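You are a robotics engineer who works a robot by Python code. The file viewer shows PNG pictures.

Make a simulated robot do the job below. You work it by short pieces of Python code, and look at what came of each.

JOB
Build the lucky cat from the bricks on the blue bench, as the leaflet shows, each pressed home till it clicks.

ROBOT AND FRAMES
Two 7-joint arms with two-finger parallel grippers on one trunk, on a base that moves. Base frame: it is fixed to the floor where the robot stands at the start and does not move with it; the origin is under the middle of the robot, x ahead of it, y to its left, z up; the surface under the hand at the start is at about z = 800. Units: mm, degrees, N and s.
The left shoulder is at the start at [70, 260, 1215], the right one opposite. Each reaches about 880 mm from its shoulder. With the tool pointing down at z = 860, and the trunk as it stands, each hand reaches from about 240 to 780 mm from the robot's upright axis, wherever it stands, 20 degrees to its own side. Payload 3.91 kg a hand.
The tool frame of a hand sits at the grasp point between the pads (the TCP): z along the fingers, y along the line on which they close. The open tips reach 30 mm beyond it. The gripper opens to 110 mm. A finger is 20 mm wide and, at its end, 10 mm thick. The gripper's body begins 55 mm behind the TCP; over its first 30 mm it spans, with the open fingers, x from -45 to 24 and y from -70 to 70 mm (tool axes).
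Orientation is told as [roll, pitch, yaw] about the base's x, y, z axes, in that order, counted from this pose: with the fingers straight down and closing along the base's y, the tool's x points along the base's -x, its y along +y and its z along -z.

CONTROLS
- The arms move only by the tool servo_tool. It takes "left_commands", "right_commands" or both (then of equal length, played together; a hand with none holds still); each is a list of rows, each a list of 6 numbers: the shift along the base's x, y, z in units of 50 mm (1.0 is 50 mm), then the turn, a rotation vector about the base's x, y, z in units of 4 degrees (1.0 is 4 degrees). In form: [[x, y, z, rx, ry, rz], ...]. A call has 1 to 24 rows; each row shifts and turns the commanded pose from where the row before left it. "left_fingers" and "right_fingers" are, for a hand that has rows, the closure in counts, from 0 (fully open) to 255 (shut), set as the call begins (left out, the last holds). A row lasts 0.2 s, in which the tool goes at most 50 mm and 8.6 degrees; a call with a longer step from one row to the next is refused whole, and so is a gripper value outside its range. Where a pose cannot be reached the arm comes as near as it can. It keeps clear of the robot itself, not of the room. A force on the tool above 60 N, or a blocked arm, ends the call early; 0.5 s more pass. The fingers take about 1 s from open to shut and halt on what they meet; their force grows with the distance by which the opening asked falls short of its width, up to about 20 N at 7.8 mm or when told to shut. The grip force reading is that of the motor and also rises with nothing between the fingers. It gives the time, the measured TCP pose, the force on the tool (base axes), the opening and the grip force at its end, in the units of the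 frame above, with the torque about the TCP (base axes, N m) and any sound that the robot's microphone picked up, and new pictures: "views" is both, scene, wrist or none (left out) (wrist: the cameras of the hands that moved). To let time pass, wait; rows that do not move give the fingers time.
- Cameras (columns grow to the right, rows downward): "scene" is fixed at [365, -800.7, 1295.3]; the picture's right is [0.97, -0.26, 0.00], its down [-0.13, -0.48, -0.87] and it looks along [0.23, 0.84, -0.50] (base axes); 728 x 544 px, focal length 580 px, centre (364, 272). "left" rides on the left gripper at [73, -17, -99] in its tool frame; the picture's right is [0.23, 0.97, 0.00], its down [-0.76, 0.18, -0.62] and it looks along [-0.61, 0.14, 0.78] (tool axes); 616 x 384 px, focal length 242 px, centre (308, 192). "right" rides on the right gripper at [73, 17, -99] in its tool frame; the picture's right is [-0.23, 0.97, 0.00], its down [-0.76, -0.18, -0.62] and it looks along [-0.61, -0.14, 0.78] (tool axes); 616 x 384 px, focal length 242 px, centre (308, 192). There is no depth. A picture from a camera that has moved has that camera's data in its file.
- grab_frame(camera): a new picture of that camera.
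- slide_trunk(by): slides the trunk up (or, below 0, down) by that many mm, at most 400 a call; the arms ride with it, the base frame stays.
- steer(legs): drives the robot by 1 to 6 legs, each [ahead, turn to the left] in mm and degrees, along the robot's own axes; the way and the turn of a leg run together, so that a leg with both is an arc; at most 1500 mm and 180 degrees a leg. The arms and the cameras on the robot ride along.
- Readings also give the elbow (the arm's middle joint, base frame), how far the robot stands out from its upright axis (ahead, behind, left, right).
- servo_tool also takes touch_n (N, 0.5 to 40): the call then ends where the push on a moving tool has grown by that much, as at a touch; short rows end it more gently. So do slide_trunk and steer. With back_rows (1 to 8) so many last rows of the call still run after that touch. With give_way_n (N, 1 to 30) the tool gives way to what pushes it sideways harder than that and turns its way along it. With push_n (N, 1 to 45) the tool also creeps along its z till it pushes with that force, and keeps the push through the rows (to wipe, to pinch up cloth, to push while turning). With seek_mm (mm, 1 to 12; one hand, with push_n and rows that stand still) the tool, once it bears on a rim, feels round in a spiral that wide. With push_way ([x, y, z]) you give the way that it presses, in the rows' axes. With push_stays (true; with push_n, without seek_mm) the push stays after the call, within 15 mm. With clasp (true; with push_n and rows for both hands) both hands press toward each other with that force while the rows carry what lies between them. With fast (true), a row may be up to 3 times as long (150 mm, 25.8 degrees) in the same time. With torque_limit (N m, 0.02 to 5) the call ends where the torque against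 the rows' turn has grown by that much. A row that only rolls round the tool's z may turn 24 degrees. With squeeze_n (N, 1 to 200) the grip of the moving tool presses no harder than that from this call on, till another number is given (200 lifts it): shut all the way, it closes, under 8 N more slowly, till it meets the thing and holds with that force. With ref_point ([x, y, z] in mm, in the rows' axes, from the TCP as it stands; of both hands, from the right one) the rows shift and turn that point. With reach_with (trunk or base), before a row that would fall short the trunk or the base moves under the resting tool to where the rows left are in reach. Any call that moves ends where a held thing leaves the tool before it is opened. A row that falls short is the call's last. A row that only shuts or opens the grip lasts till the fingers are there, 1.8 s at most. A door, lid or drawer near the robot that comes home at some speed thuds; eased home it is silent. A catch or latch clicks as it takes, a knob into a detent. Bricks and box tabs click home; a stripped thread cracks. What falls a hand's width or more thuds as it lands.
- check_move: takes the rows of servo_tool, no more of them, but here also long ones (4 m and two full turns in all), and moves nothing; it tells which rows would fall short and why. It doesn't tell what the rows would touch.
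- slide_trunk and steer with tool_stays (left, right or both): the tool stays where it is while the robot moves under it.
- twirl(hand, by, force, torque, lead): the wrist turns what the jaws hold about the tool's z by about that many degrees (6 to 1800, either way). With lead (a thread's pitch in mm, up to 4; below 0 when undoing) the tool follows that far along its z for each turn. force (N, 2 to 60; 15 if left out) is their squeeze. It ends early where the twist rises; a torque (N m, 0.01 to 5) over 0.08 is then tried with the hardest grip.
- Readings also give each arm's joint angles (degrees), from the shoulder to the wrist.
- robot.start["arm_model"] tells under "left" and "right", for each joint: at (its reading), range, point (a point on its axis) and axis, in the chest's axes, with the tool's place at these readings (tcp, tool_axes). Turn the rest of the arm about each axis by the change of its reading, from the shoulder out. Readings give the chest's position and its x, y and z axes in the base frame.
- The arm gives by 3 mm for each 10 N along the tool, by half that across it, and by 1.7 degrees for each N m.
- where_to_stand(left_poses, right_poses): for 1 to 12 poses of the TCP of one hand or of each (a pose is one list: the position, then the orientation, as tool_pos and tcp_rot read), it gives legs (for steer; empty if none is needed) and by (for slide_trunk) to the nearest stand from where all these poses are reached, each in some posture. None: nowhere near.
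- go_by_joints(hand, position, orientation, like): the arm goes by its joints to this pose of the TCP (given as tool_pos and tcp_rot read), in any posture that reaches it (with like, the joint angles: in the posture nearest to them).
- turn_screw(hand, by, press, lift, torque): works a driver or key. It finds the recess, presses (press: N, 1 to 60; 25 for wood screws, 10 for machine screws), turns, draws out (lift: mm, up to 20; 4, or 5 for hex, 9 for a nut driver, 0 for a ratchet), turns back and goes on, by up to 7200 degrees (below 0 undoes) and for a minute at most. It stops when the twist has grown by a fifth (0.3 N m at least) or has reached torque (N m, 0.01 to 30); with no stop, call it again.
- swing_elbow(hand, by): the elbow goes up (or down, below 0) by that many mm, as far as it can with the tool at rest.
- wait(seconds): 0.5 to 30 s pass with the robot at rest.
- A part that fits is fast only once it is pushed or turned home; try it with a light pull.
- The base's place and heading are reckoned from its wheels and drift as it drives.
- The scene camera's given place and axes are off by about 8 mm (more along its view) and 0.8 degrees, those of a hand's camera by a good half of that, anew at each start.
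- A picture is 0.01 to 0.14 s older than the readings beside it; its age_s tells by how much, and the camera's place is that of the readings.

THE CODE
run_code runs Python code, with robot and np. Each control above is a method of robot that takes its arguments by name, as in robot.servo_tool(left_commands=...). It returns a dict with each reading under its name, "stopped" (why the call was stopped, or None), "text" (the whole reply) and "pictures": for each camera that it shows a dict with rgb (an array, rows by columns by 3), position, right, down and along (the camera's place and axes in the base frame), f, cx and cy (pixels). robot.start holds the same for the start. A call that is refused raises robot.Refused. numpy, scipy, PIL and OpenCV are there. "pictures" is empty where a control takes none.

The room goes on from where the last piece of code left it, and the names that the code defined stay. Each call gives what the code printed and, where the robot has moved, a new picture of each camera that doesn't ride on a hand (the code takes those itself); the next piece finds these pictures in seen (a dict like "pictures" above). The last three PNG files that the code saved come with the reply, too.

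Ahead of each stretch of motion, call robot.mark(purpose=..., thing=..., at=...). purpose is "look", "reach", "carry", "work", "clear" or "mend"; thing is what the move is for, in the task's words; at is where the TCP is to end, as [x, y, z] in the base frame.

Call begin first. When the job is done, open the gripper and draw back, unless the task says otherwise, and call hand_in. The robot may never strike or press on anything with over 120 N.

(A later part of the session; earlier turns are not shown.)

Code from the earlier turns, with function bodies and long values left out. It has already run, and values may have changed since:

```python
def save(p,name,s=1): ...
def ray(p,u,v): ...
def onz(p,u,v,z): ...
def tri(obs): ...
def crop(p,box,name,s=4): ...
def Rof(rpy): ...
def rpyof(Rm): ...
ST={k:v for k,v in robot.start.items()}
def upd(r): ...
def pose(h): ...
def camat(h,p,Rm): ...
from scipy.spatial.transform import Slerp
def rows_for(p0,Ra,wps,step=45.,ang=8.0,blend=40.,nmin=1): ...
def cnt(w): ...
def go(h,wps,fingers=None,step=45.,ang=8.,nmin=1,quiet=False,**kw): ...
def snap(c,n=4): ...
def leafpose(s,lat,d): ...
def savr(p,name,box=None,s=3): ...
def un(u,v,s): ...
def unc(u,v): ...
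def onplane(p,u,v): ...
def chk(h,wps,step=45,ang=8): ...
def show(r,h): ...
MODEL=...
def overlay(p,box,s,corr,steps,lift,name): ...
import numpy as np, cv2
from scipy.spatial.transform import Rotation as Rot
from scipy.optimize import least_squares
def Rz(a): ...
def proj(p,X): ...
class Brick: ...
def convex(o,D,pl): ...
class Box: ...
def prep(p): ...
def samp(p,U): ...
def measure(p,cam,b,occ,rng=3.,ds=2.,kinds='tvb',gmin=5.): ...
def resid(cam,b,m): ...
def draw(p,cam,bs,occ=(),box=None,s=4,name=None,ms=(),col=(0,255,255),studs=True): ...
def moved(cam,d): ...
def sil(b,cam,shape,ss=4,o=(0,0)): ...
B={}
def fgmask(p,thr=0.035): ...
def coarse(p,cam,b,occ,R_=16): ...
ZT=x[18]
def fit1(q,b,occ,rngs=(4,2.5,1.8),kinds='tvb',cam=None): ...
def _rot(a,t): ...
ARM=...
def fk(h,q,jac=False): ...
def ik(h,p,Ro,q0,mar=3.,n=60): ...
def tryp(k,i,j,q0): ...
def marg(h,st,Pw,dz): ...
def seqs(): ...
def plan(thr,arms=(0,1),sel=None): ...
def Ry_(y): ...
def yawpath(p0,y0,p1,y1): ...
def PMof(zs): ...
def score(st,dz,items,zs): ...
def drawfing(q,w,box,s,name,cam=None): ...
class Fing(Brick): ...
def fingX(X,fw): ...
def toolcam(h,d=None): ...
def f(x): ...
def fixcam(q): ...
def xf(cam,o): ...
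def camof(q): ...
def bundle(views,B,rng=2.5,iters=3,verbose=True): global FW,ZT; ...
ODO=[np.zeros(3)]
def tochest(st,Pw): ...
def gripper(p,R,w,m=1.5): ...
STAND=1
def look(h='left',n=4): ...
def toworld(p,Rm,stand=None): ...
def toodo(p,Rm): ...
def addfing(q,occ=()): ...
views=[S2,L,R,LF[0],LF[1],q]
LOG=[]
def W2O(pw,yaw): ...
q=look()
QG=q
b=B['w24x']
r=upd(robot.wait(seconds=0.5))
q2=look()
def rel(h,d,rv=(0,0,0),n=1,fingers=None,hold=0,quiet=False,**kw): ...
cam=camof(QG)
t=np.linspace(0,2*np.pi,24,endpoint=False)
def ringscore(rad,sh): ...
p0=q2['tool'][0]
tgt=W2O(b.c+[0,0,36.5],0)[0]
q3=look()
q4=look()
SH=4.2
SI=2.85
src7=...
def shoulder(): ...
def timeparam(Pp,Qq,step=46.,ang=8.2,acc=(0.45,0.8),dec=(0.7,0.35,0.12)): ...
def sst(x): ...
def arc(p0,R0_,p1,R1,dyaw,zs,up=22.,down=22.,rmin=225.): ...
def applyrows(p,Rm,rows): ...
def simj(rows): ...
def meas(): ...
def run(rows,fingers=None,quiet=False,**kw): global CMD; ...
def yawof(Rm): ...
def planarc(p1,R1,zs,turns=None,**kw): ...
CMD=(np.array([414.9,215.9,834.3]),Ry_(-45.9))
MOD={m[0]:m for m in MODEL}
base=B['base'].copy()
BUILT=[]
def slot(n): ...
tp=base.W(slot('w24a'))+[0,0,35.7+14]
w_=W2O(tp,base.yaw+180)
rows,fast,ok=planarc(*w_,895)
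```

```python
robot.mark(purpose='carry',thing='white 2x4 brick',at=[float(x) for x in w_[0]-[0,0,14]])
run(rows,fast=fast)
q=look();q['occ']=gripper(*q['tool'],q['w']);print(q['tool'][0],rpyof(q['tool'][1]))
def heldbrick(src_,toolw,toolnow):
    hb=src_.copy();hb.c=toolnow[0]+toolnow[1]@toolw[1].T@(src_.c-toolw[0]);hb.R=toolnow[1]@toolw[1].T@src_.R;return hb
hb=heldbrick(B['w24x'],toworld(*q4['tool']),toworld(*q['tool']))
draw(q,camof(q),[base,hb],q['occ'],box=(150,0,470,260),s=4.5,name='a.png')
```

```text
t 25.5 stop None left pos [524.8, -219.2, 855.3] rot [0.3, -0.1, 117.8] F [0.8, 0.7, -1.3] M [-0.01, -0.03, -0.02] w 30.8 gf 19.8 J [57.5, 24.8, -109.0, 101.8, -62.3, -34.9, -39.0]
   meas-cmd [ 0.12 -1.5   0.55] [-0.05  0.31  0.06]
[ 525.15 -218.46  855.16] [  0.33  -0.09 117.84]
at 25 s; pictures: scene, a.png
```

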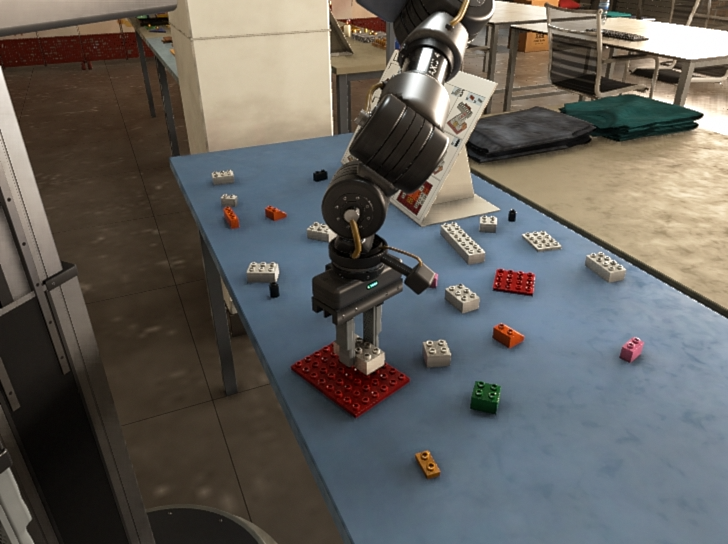

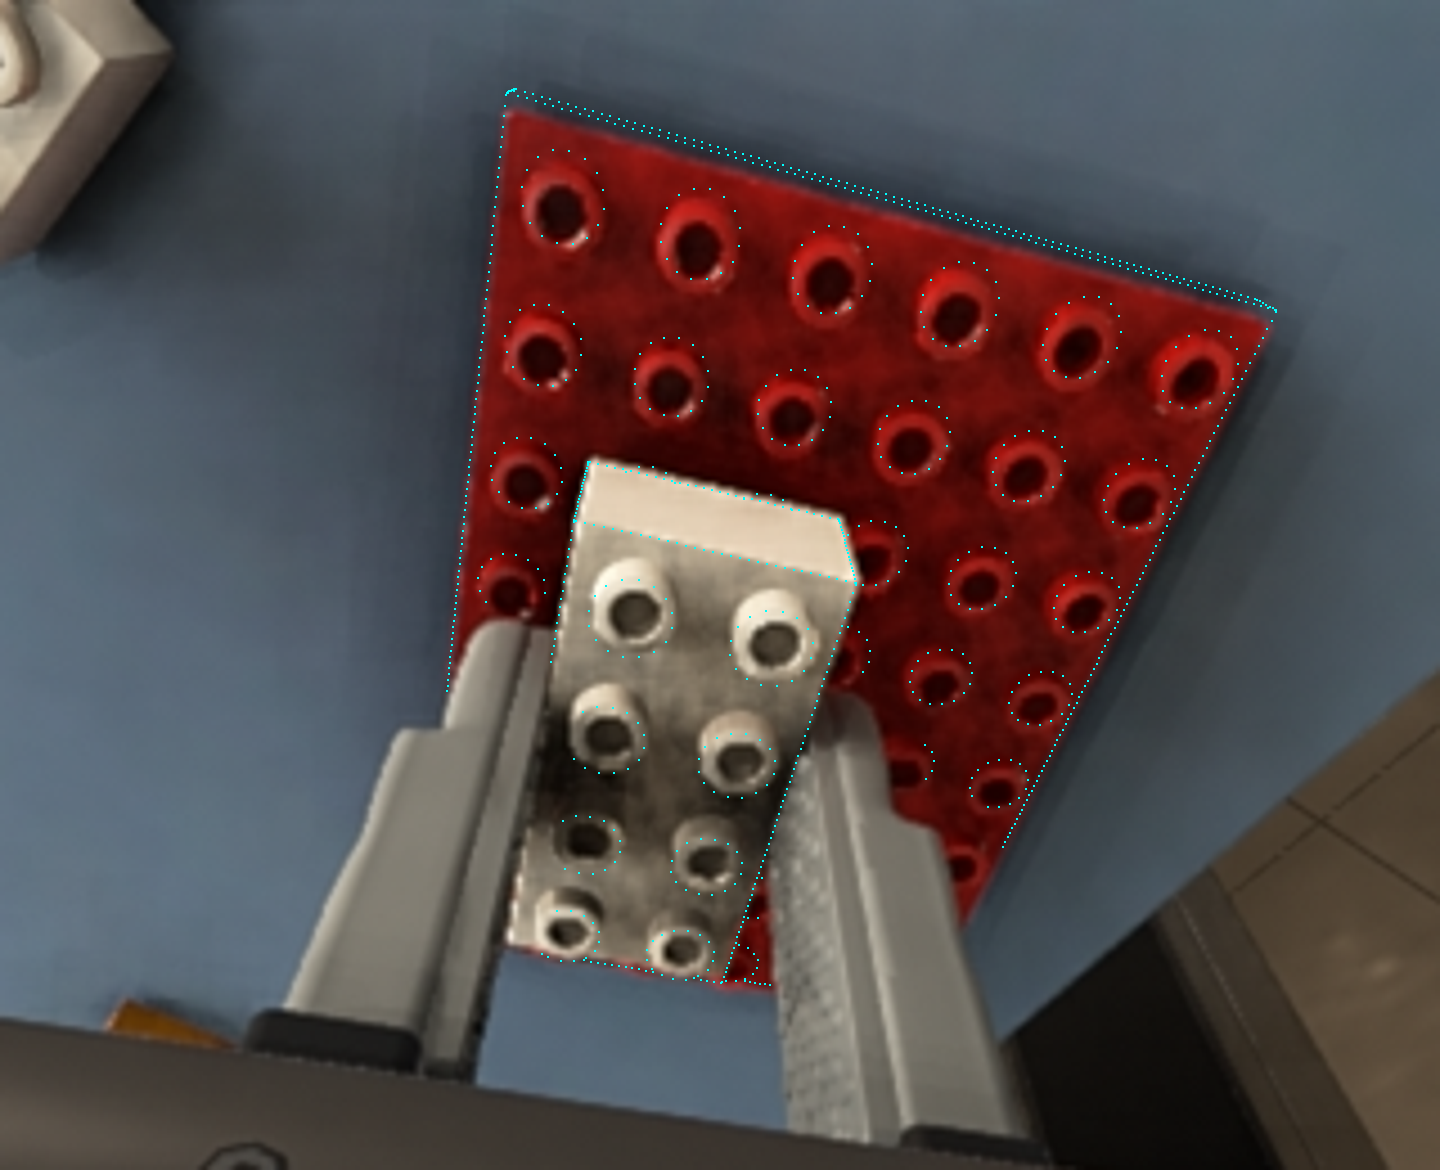

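```python
src8=r'''
_samples0=Brick.__dict__.get('_s0',Brick.samples);Brick._s0=_samples0
def _samples(s,cam,ds=2.0,end=1.5,rings=None):
    X,T,K=_samples0(s,cam,ds,end)
    if RINGS and not isinstance(s,Fing):
        t=np.linspace(0,2*np.pi,12,endpoint=False)+.2;c=s.studs()
        Xi=(c[:,None,:]+np.stack([SI*np.cos(t),SI*np.sin(t),0*t+SH+.03],1)).reshape(-1,3);Ti=np.tile(np.stack([-np.sin(t),np.cos(t),0*t],1),(len(c),1))
        X=np.vstack([X,Xi]);T=np.vstack([T,Ti]);K=np.concatenate([K,['i']*len(Xi)])
    return X,T,K
Brick.samples=_samples;RINGS=False
def fitgroup(q,cam,grp,occ,sig,rngs=(4,2.5,1.5,1.3),kinds='tvbi',ref=None,axes=None,verbose=True):
    """rigid fit of a group of bricks; sig: priors for shift (3) and turn (3) in the axes given"""
    global RINGS
    c0=grp[0].c.copy() if ref is None else np.array(ref,float);A_=grp[0].R.copy() if axes is None else axes
    orig=[(b.c.copy(),b.R.copy()) for b in grp];x=np.zeros(6);sig=np.array(sig,float)
    def T(x): return Rot.from_rotvec(A_@np.radians(x[3:])).as_matrix(),A_@x[:3]
    for rg in rngs:
        RINGS=rg<=1.6
        ms=[measure(q,cam,b,[o for o in list(grp)+list(occ) if o is not b],rg,1.5,kinds,gmin=4) for b in grp];RINGS=False
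        ok=[(m,o) for m,o in zip(ms,orig) if m]
        Wd=np.concatenate([m['X']@o[1].T+o[0] for m,o in ok]);U=np.concatenate([m['U'] for m,o in ok]);N=np.concatenate([m['n'] for m,o in ok]);w=np.concatenate([m['w'] for m,o in ok]);K=np.concatenate([m['K'] for m,o in ok])
        fs=max(.3,rg/5)
        def e_(x):
            Rm,t=T(x);return ((proj(cam,(Wd-c0)@Rm.T+c0+t)-U)*N).sum(1)
        def f(x):
            e=e_(x)/fs;return np.concatenate([np.sign(e)*np.sqrt(np.log1p(e*e))*w*.45,x/sig])
        res=least_squares(f,x,method='lm');x=res.x;Rm,t=T(x)
        for b,o in zip(grp,orig): b.c=Rm@(o[0]-c0)+c0+t;b.R=Rm@o[1]
    sd=np.sqrt(np.diag(np.linalg.inv(res.jac.T@res.jac)));e=e_(x)
    if verbose: print('  fit',grp[0].name,'x',x,'sd',sd,'n',len(e),'med',{k:round(float(np.median(np.abs(e[K==k]))),2) for k in set(K.tolist())})
    return x,ms
'''
exec(src8)
cam=camof(q)
import copy
for sg in([10,10,.7,.15,.15,3],[10,10,10,3,3,3]):
    b2=base.copy();x,ms=fitgroup(q,cam,[b2],q['occ']+[hb],sg)
    h2=hb.copy();x,ms2=fitgroup(q,cam,[h2],q['occ'],[2,1,.7,.3,1,.5] if sg[2]<1 else sg,rngs=(2.5,1.5,1.3))
    print('brick in model frame',b2.R.T@(h2.c-b2.c)-slot('w24a'),np.degrees(Rot.from_matrix(b2.R.T@h2.R@Rz(0 if (b2.R.T@h2.R)[0,0]>0 else 180)).as_rotvec()))
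    pt,Rt=toworld(*q['tool']);print('in tool',Rt.T@(h2.c-pt))
draw(q,cam,[b2,h2],q['occ'],box=(240,10,440,230),s=6,name='a.png',ms=ms+ms2)
```

```text
fit base x [-1.4  -0.06  0.57 -0.05 -0.02  0.04] sd [0.06 0.06 0.14 0.12 0.11 0.07] n 494 med {'t': 0.4, 'b': 0.48, 'i': 0.16, 'v': 0.79}
  fit w24x x [ 0.49 -0.24 -0.34  0.08 -0.31  0.05] sd [0.18 0.11 0.23 0.25 0.25 0.14] n 219 med {'t': 0.26, 'b': 0.07, 'i': 0.14, 'v': 0.09}
brick in model frame [ 1.01 -0.05 13.74] [-0.15 -0.08  0.18]
in tool [-1.24 -0.06 35.82]
  fit base x [-1.37 -0.1   0.44 -0.28 -0.2   0.09] sd [0.07 0.07 0.16 0.22 0.17 0.07] n 494 med {'t': 0.44, 'b': 0.55, 'i': 0.16, 'v': 0.76}
  fit w24x x [ 0.49 -0.19 -0.37  0.24 -0.33  0.04] sd [0.19 0.16 0.24 0.43 0.26 0.15] n 218 med {'t': 0.25, 'b': 0.06, 'i': 0.13, 'v': 0.09}
brick in model frame [ 1.05 -0.04 13.9 ] [0.25 0.08 0.11]
in tool [-1.25 -0.11 35.84]
at 25 s; pictures: a.png
```

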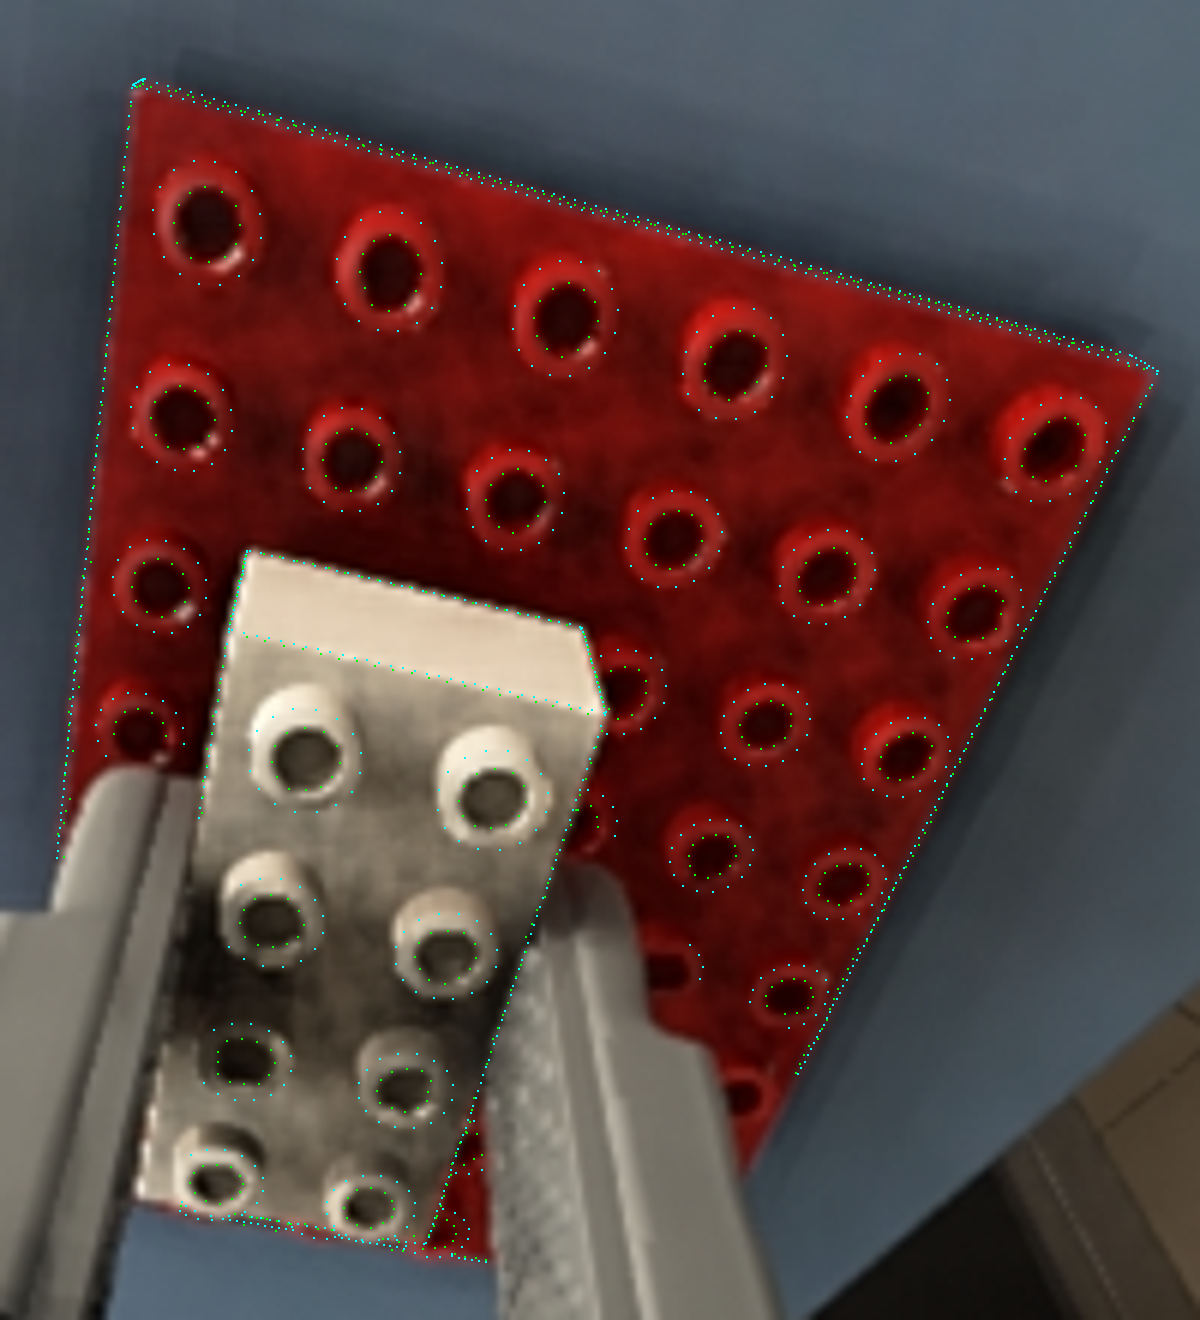

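```python
src9=r'''
def line(d,rv=(0,0,0),fr=(0.5,0.35,0.15)):
    return [[float(x) for x in [*(np.array(d,float)/50*f),*(np.array(rv,float)/4*f)]] for f in fr]
def mkbuilt(n,kind='box',flip=False):
    _,x0,y0,nx,ny,z0,h,st=MOD[n];b=Brick(n,nx,ny,h,kind);b.c=base.W(slot(n));b.R=base.R@Rz(180 if flip else 0);return b
def flatten():
    """keep the model upright on the bench after a fit"""
    y=base.yaw;Rn=Rz(y)@base.R.T;c=base.c.copy();cn=np.array([c[0],c[1],ZT])
    for b in [base]+BUILT: b.c=Rn@(b.c-c)+cn;b.R=Rn@b.R
HELD={}
def align(n,name='a.png',rngs=(4,2.5,1.5,1.3),hsig=None,pic=True,q=None,hr=(2.5,1.5,1.3)):
    """fit model and held brick; returns the held brick's error against slot n in the model frame"""
    global Q,HB,MB
    Q=q=q or look();q['occ']=gripper(*toworld(*q['tool']),q['w']);cam=camof(q);pt,Rt=toworld(*q['tool'])
    hb=HELD['b'].copy();hb.c=pt+Rt@HELD['b'].c;hb.R=Rt@HELD['b'].R
    grp=[b.copy() for b in [base]+BUILT]
    x,ms=fitgroup(q,cam,grp,q['occ']+[hb],[10,10,.7,.15,.15,3],rngs,ref=base.W(slot(n)))
    x2,ms2=fitgroup(q,cam,[hb],q['occ']+grp,hsig or [1.5,.5,.7,.3,1,.4],hr,axes=Rt,ref=pt+Rt@[0,0,25])
    HELD['b'].c=Rt.T@(hb.c-pt);HELD['b'].R=Rt.T@hb.R
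    g=grp[0];e_=g.R.T@(hb.c-g.c)-slot(n);Rr=g.R.T@hb.R;k=np.round(np.degrees(np.arctan2(Rr[1,0],Rr[0,0]))/90)*90
    er=np.degrees(Rot.from_matrix(Rr@Rz(-k)).as_rotvec())
    if hb.kind=='round': er[2]=0
    print('  ERR',e_,'rot',er,'in tool',HELD['b'].c,'| model',g.c,round(g.yaw,2))
    for b,o in zip([base]+BUILT,grp): b.c=o.c.copy();b.R=o.R.copy()
    flatten();HB=hb;MB=grp
    if pic:
        u=proj(cam,hb.c+[0,0,8]).round().astype(int);box=(u[0]-95,max(0,u[1]-115),u[0]+95,u[1]+75)
        draw(q,cam,grp+[hb],q['occ'],box=box,s=5,name=name)
    return e_,er
def m2o(v): return Rz(-ODO[STAND][2])@base.R@np.array(v,float)
'''
exec(src9)
pt,Rt=toworld(*q['tool']);HELD['b']=h2.copy();HELD['b'].c=Rt.T@(h2.c-pt);HELD['b'].R=Rt.T@h2.R
e_,er=align('w24a',q=q,pic=False)
run(line(m2o([-e_[0],-e_[1],5.7-e_[2]]),(0,0,-er[2])))
e_,er=align('w24a')
```

```text
fit base x [-1.43 -0.05  0.52 -0.06 -0.03  0.04] sd [0.06 0.06 0.15 0.12 0.11 0.07] n 507 med {'t': 0.4, 'b': 0.46, 'i': 0.16, 'v': 0.79}
  fit w24x x [ 0.01  0.01 -0.02 -0.01  0.01 -0.02] sd [0.16 0.07 0.23 0.25 0.25 0.14] n 203 med {'t': 0.24, 'b': 0.07, 'i': 0.12, 'v': 0.09}
  ERR [ 1.04 -0.01 13.77] rot [ 0.02 -0.1   0.18] in tool [-1.23 -0.09 35.82] | model [ 511.19 -222.21  799.18] -62.09
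 t 26.2 stop None left pos [524.0, -216.8, 848.0] rot [0.3, -0.1, 117.8] F [-0.3, 0.4, 0.4] M [-0.01, 0.0, -0.01] w 30.8 gf 20.0 J [56.8, 24.8, -109.2, 100.5, -61.1, -35.1, -40.4]
   meas-cmd [-0.21 -0.03  1.32] [-0.05  0.31  0.24]
  fit base x [-0.23  0.19 -0.27 -0.04 -0.11  0.07] sd [0.05 0.05 0.13 0.12 0.1  0.06] n 525 med {'t': 0.46, 'b': 0.46, 'i': 0.15, 'v': 0.96}
  fit w24x x [-0.02 -0.02  0.01 -0.04 -0.22  0.07] sd [0.15 0.07 0.23 0.25 0.26 0.14] n 203 med {'t': 0.28, 'b': 0.08, 'i': 0.14, 'v': 0.06}
  ERR [0.08 0.75 6.73] rot [0.1  0.05 0.07] in tool [-1.3  -0.11 35.82] | model [ 511.26 -221.94  798.4 ] -62.01
at 26 s; pictures: scene, a.png
```

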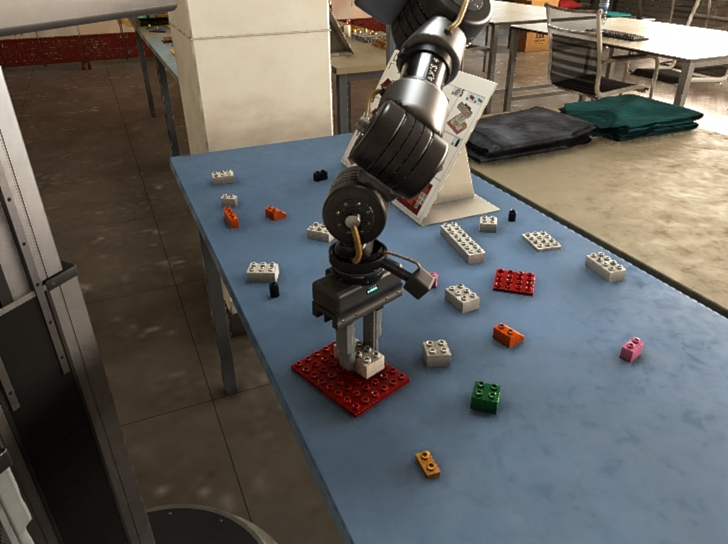

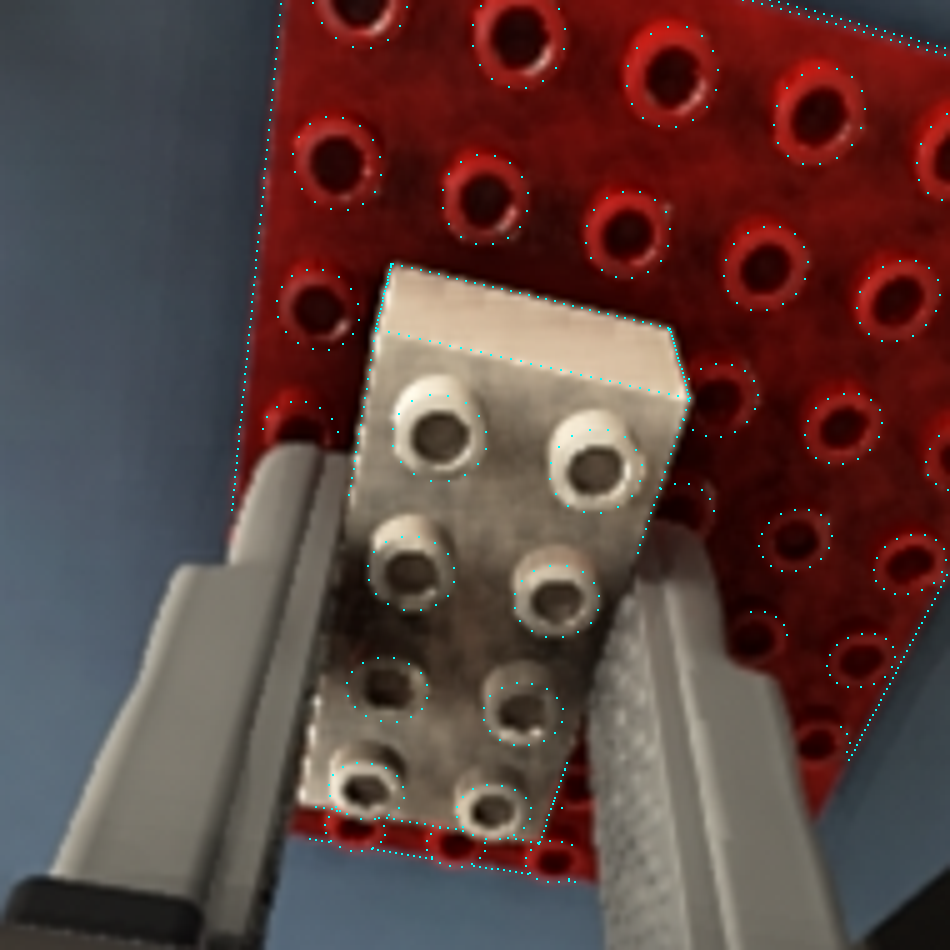

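```python
robot.mark(purpose='work',thing='white 2x4 brick',at=[float(x) for x in CMD[0]-[0,0,6]])
rows=line(m2o([-e_[0],-e_[1],-1.7]),fr=(1,))+line([0,0,-4.5],fr=(.34,.33,.33))
r=run(rows,touch_n=5)
e_,er=align('w24a',rngs=(2.5,1.5,1.3))
```

```text
t 27.6 stop stopped in row 4 (left hand): the force on the tool changed by as much as was asked; the commanded pose now lies on the row's line, as far along as the tool got left pos [524.1, -217.3, 843.6] rot [0.3, 0.1, 117.8] F [0.1, 0.0, -0.4] M [0.0, 0.02, 0.0] w 30.8 gf 20.0 J [56.4, 24.6, -109.2, 100.0, -60.5, -35.4, -41.0]
   >> stopped in row 4 (left hand): the force on the tool changed by as much as was asked; the commanded pose now lies on the row's line, as far along as the tool got
   meas-cmd [ 0.59 -0.25  3.12] [-0.23  0.22  0.24]
  fit base x [ 0.35  0.76 -0.34 -0.01 -0.03 -0.13] sd [0.05 0.05 0.12 0.12 0.09 0.05] n 508 med {'t': 0.4, 'b': 0.4, 'i': 0.17, 'v': 0.12}
  fit w24x x [ 0.    0.   -0.04 -0.01  0.04 -0.01] sd [0.15 0.07 0.23 0.25 0.25 0.14] n 203 med {'t': 0.29, 'b': 0.08, 'i': 0.14, 'v': 0.05}
  ERR [-0.13 -0.06  3.21] rot [ 0.13 -0.02  0.04] in tool [-1.29 -0.1  35.78] | model [ 512.08 -221.87  798.32] -62.14
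at 28 s; pictures: scene, a.png
```

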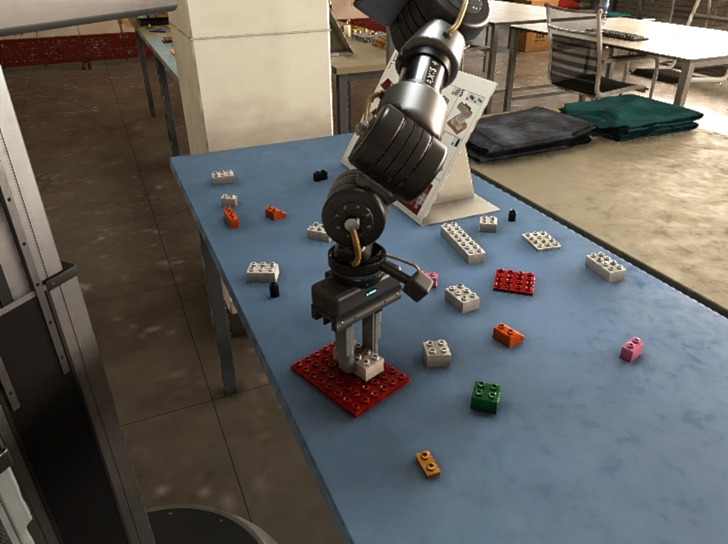

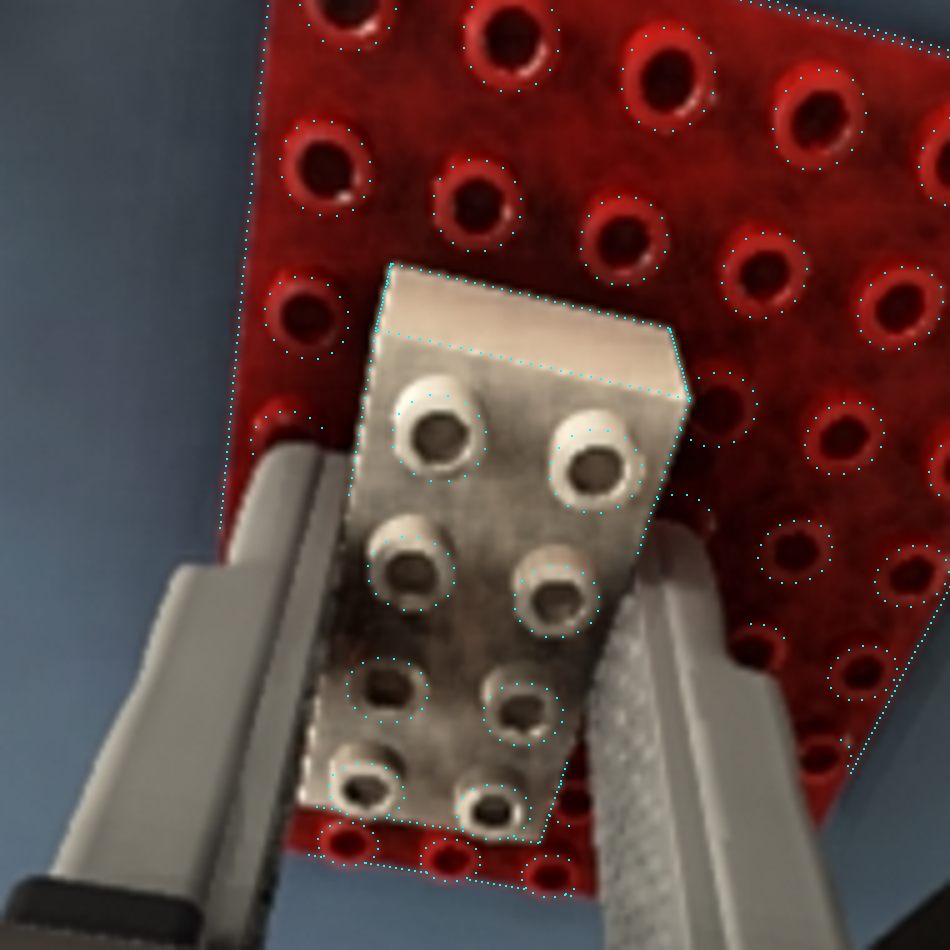

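```python
r=upd(robot.servo_tool(left_commands=[[0]*6]*3,push_n=25,seek_mm=1.5));show(r,'left');print(r['text'])
e_,er=align('w24a',rngs=(4,2.5,1.5,1.3),hsig=[1.5,.5,3,.5,2,.4],hr=(4,2.5,1.5,1.3))
```

```text
t 44.5 stop None left pos [523.9, -217.2, 842.6] rot [0.3, 0.2, 118.1] F [-1.4, 1.1, 9.9] M [0.02, -0.01, -0.1] w 30.8 gf 20.0 J [55.4, 25.2, -107.7, 99.8, -61.1, -36.0, -41.8]
   >> the left tool went since the first touch: [0.9, 0.8, -0.5]
time_s: 44.5
left_tool_pos: [523.9, -217.2, 842.6]
left_tcp_rot: [0.3, 0.2, 118.1]
left_ft_force: [-1.4, 1.1, 9.9]
left_mean force: [-0.08, 0.09, 7.91]
left_moment: [0.02, -0.01, -0.1]
left_gripper_width: 30.8
left_gripper_force: 20.0
left_joint angles: [55.4, 25.2, -107.7, 99.8, -61.1, -36.0, -41.8]
left_elbow: [678.0, -52.5, 1203.2]
right_tool_pos: [196.4, -595.8, 1020.7]
right_tcp_rot: [0.1, 0.0, -40.1]
right_ft_force: [0.3, -0.6, 0.0]
right_mean force: [0.01, -0.02, 0.03]
right_moment: [-0.01, 0.02, -0.01]
right_gripper_width: 109.9
right_gripper_force: 0.0
right_joint angles: [89.7, 51.2, -125.3, 131.8, -62.1, -22.9, 164.8]
right_elbow: [56.2, -748.1, 1394.5]
left joints allow a turn about the tool's z of: [140.0, -230.0]
the left tool went since the first touch: [0.9, 0.8, -0.5]
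trunk travel left (down, up): [-924.0, 16.0]
robot x, y, heading: [146.9, -130.1, -40.3]
stands out: [452.0, 284.0, 466.0, 618.0]
chest position: [148.8, -127.5, 1413.2]
chest axes: [[0.7658, -0.643, 0.0006], [0.643, 0.7658, 0.0002], [-0.0006, 0.0002, 1.0]]
  fit base x [-0.25 -0.74 -0.97 -0.01 -0.11  0.29] sd [0.05 0.05 0.12 0.12 0.09 0.06] n 514 med {'t': 0.44, 'b': 0.43, 'i': 0.16, 'v': 0.73}
  fit w24x x [ 0.02  0.01 -0.03  0.01 -0.1  -0.04] sd [0.16 0.08 0.24 0.33 0.25 0.14] n 203 med {'t': 0.26, 'b': 0.09, 'i': 0.13, 'v': 0.08}
  ERR [-0.16 -0.07  2.73] rot [ 0.12 -0.13  0.12] in tool [-1.29 -0.1  35.75] | model [ 511.36 -222.08  797.69] -61.85
at 44 s; pictures: scene, a.png
```

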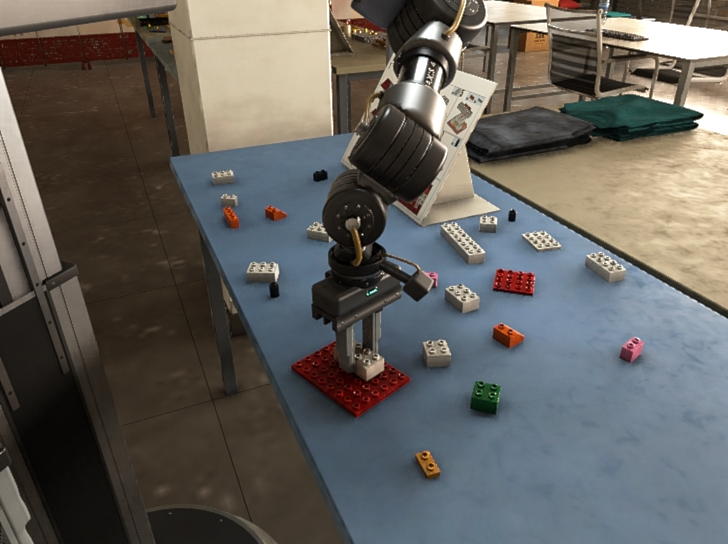

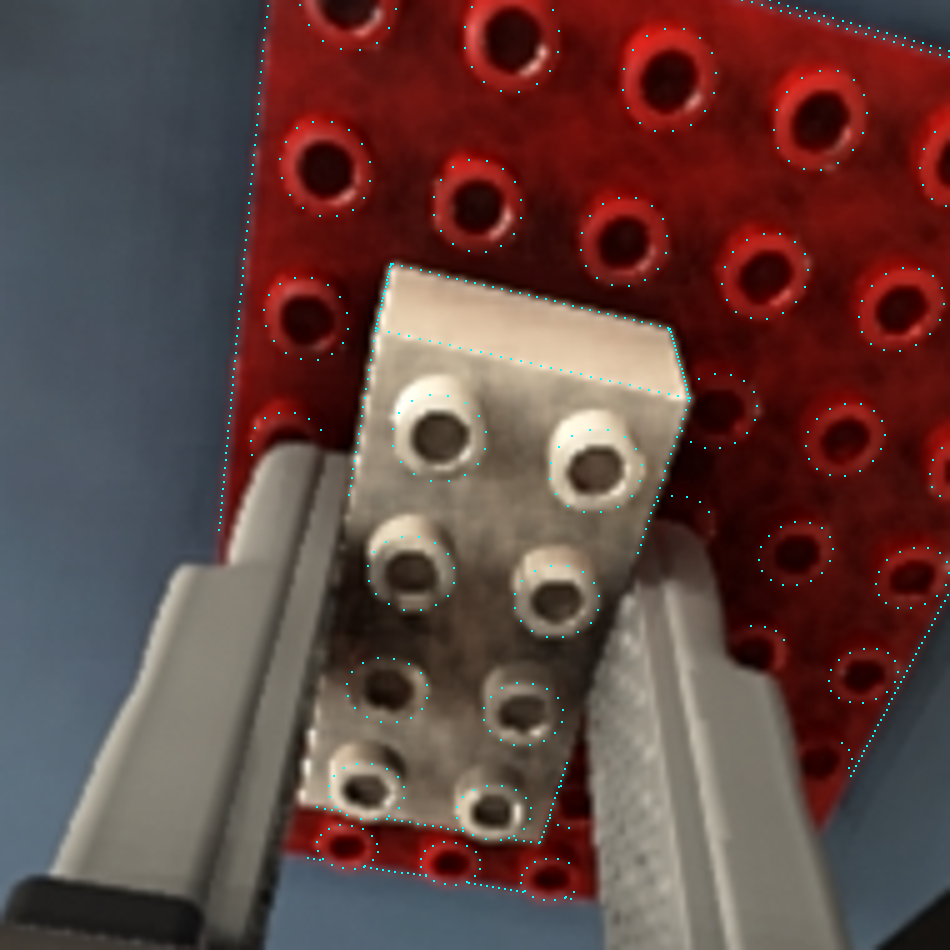

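```python
r=upd(robot.servo_tool(left_commands=[[0]*6]*5,push_n=28));show(r,'left');print(r.get('left_mean force'))
e_,er=align('w24a',rngs=(4,2.5,1.5,1.3),hsig=[1.5,.5,3,.5,2,.4],hr=(4,2.5,1.5,1.3))
```

```text
t 45.6 stop None left pos [523.7, -217.8, 839.4] rot [0.1, 0.3, 117.8] F [-0.5, 2.3, 25.8] M [0.14, -0.06, 0.16] w 30.8 gf 20.5 J [55.1, 25.1, -107.8, 98.9, -60.4, -35.9, -43.0]
[-1.41, 2.08, 20.0]
  fit base x [-0.05  1.03 -1.03  0.03 -0.02 -0.11] sd [0.05 0.05 0.12 0.12 0.09 0.06] n 512 med {'t': 0.45, 'b': 0.5, 'i': 0.16, 'v': 0.08}
  fit w24x x [-0.3  -0.03 -1.85 -0.21 -0.27 -0.14] sd [0.16 0.08 0.24 0.33 0.27 0.15] n 203 med {'t': 0.3, 'b': 0.08, 'i': 0.21, 'v': 0.07}
  ERR [-0.21 -0.08  1.38] rot [0.04 0.04 0.02] in tool [-1.65 -0.09 33.89] | model [ 512.23 -221.52  797.62] -61.96
at 46 s; pictures: scene, a.png
```

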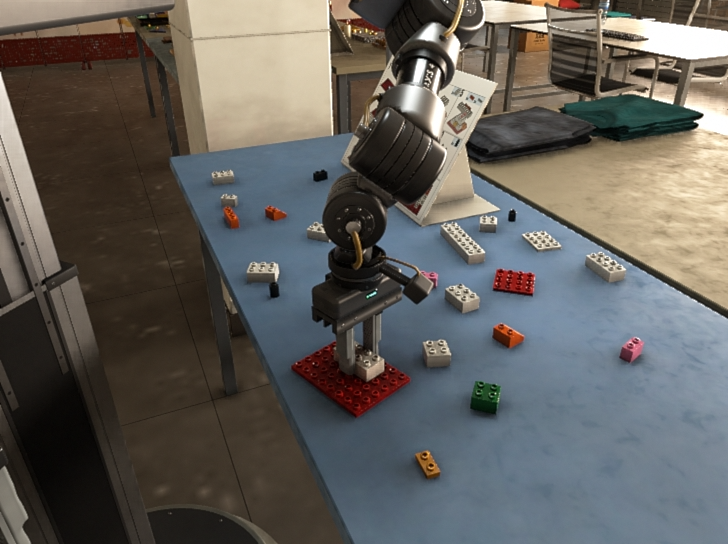

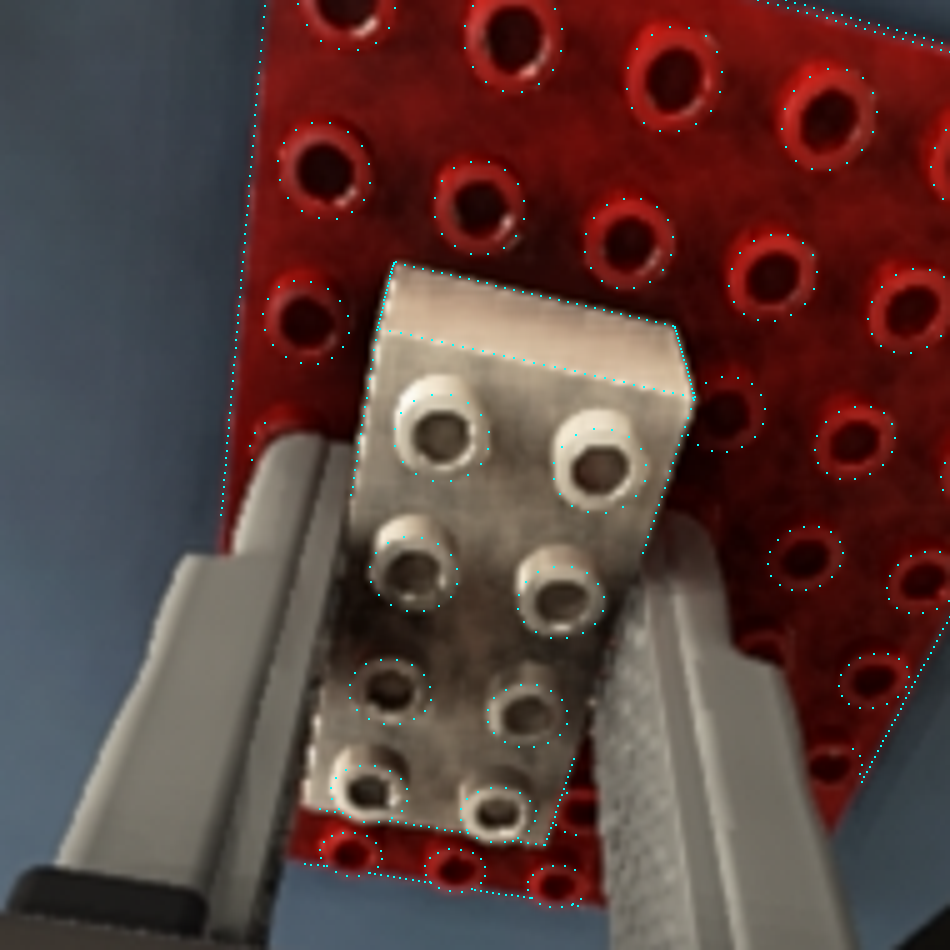

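```python
r=upd(robot.wait(seconds=0.5));show(r,'left');print(r.get('left_mean force'))
```

```text
t 46.2 stop None left pos [523.7, -217.8, 839.3] rot [0.1, 0.2, 117.8] F [-1.9, 3.3, 24.5] M [0.18, -0.07, 0.14] w 30.8 gf 19.9 J [55.1, 25.0, -107.8, 98.9, -60.5, -35.9, -42.9]
[-2.45, 2.04, 25.21]
at 46 s; pictures: scene
```

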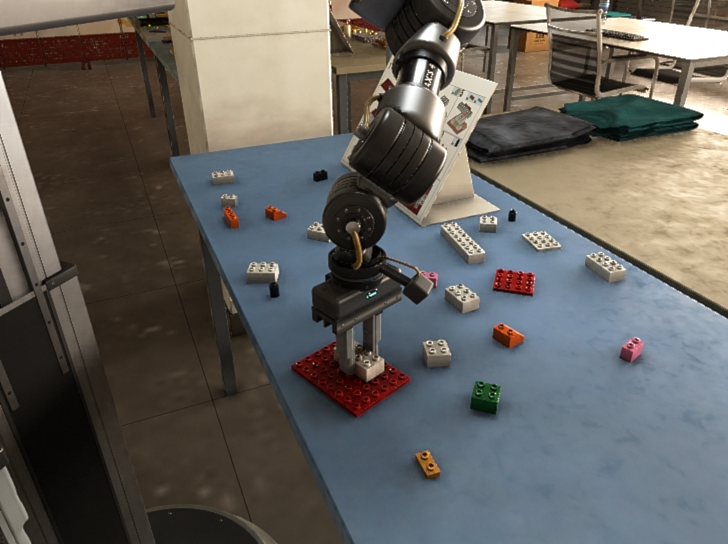

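```python
r=rel('left',(0,0,3.5))
if r['left_ft_force'][2]>6: r=rel('left',(0,0,0.28*(r['left_ft_force'][2]-2)))
```

```text
t 46.8 stop None left pos [523.9, -218.0, 839.3] rot [0.1, 0.2, 117.8] F [-1.2, 2.8, 17.8] M [0.02, -0.07, 0.01] w 30.8 gf 20.2 J [55.1, 25.0, -107.7, 98.9, -60.7, -35.9, -42.9]
 t 47.4 stop None left pos [525.3, -217.5, 841.6] rot [0.1, 0.2, 117.7] F [-1.3, 0.3, 4.7] M [0.04, -0.13, 0.05] w 30.8 gf 20.1 J [55.1, 25.0, -107.7, 99.2, -60.8, -36.1, -42.6]
at 47 s; pictures: scene
```

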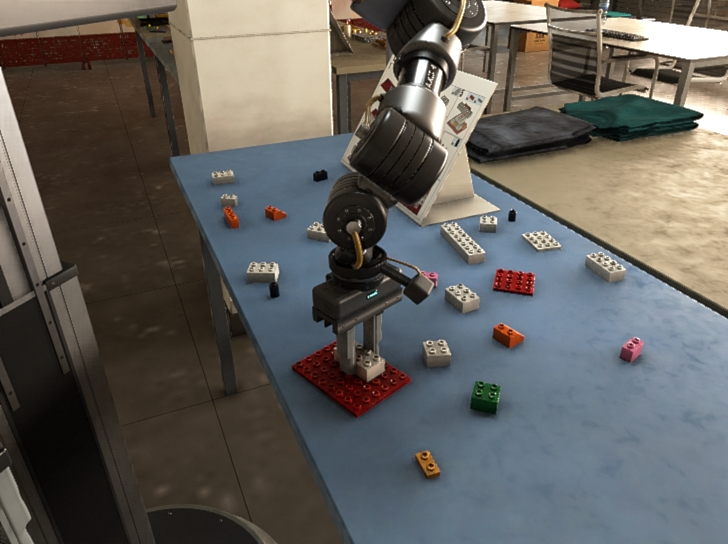

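```python
def sync():
    global CMD
    p,Rm=pose('left');CMD=(p.copy(),Ry_(yawof(Rm)))
sync();CMD=(CMD[0]-[0,0,1.2],CMD[1])
top=toodo(base.W(slot('w24a'))+[0,0,3.2+19.2+4.2+30+3.5],np.eye(3))[0];print(top,CMD[0])
run([[0]*6]+line([0,0,top[2]-CMD[0][2]],fr=(.6,.4)),fingers=cnt(39))
q=look();q['occ']=gripper(*toworld(*q['tool']),q['w'])
g=[base.copy()];wb=mkbuilt('w24a');wb.c[2]+=3.3
fitgroup(q,camof(q),g,q['occ']+[wb],[10,10,.7,.15,.15,3]);fitgroup(q,camof(q),[wb],q['occ'],[2,2,2,2,2,2]);print(g[0].R.T@(wb.c-g[0].c)-slot('w24a'))
draw(q,camof(q),g+[wb],q['occ'],box=(200,20,420,230),s=5,name='a.png')
```

```text
[ 524.98 -215.75  865.15] [ 525.3 -217.5  840.4]
 t 49.2 stop None left pos [524.0, -217.4, 863.8] rot [0.1, 0.2, 117.7] F [-0.2, -0.4, -0.6] M [0.01, 0.05, 0.03] w 39.1 gf 0.1 J [57.2, 25.6, -106.9, 103.7, -65.0, -36.0, -37.8]
   meas-cmd [-1.3   0.1  -1.35] [-0.22 -0.   -0.  ]
  fit base x [ 0.82  0.32  0.23 -0.02 -0.14  0.01] sd [0.05 0.06 0.13 0.13 0.1  0.06] n 554 med {'t': 0.37, 'b': 0.4, 'i': 0.19, 'v': 1.05}
  fit w24a x [ 0.89  0.25 -1.14 -0.07  0.02 -0.04] sd [0.21 0.17 0.3  0.49 0.29 0.14] n 262 med {'t': 0.2, 'b': 0.18, 'i': 0.18, 'v': 0.1}
[ 0.09 -0.07  1.93]
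at 49 s; pictures: scene, a.png
```

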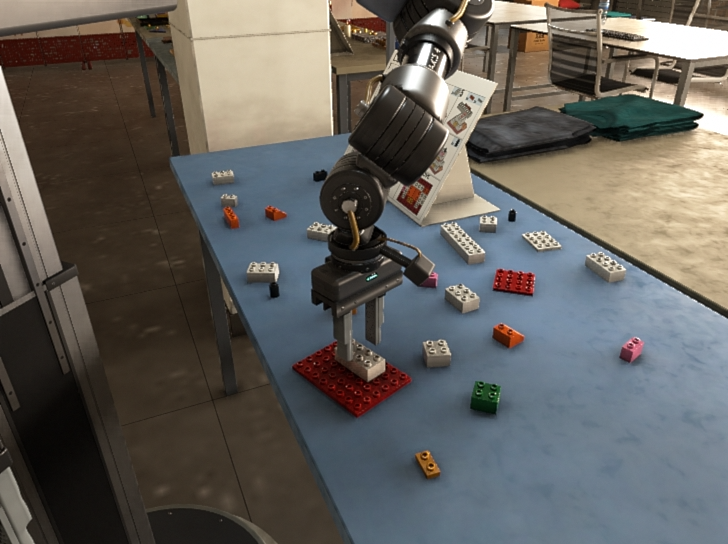

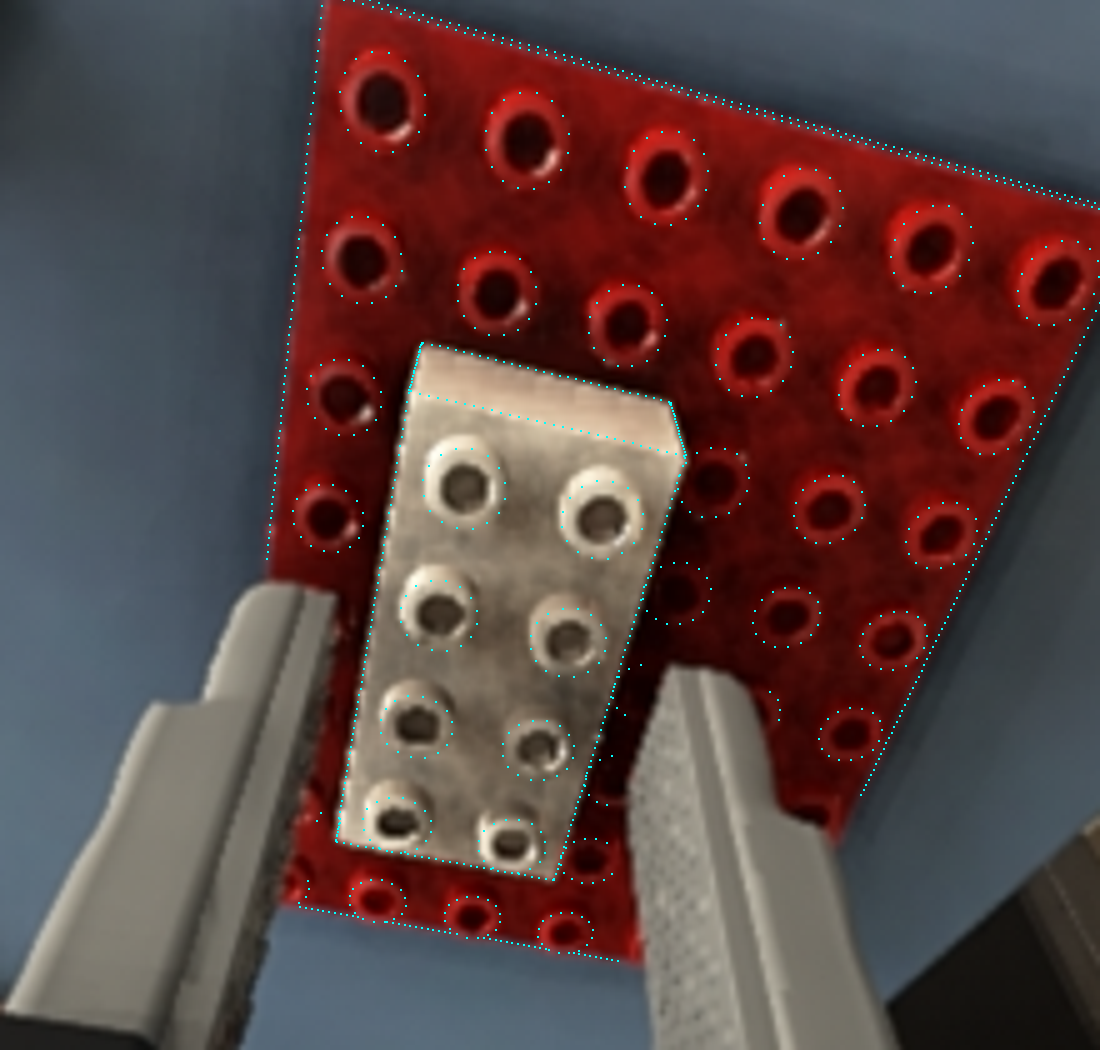

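```python
r=run([[0]*6]+line([0.6,0.8,-22.5],fr=[1/9]*9),fingers=cnt(6),touch_n=40)
q=look();q['occ']=gripper(*toworld(*q['tool']),q['w']);print(q['tool'][0])
fitgroup(q,camof(q),g,q['occ']+[wb],[10,10,1.5,.3,.3,3]);fitgroup(q,camof(q),[wb],q['occ'],[2,2,2,2,2,2]);print(g[0].R.T@(wb.c-g[0].c)-slot('w24a'))
pt,Rt=toworld(*q['tool']);print('brick in tool',Rt.T@(wb.c-pt))
draw(q,camof(q),g+[wb],q['occ'],box=(200,20,420,230),s=5,name='a.png')
```

```text
t 52.1 stop stopped in row 10 (left hand): the force on the tool changed by as much as was asked; the commanded pose now lies on the row's line, as far along as the tool got left pos [527.4, -216.7, 859.7] rot [0.0, 0.2, 117.8] F [0.9, -1.0, 3.1] M [0.0, -0.02, 0.01] w 5.8 gf 0.1 J [56.8, 25.5, -106.7, 102.6, -64.5, -35.9, -38.9]
   >> heard: click
   >> stopped in row 10 (left hand): the force on the tool changed by as much as was asked; the commanded pose now lies on the row's line, as far along as the tool got
   meas-cmd [ 1.5  -0.   17.05] [-0.18 -0.09  0.1 ]
[ 527.64 -216.83  859.48]
  fit base x [-0.53  1.13 -0.57 -0.25 -0.05  0.02] sd [0.06 0.06 0.16 0.17 0.16 0.06] n 595 med {'t': 0.56, 'b': 0.27, 'i': 0.17, 'v': 0.53}
  fit w24a x [-0.32  1.32 -1.24 -0.23 -0.63 -0.07] sd [0.23 0.28 0.58 0.7  0.53 0.33] n 123 med {'t': 0.09, 'b': 0.11, 'i': 0.65, 'v': 0.09}
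[0.31 0.08 1.33]
brick in tool [-1.85  0.37 53.5 ]
at 52 s; pictures: scene, a.png
```

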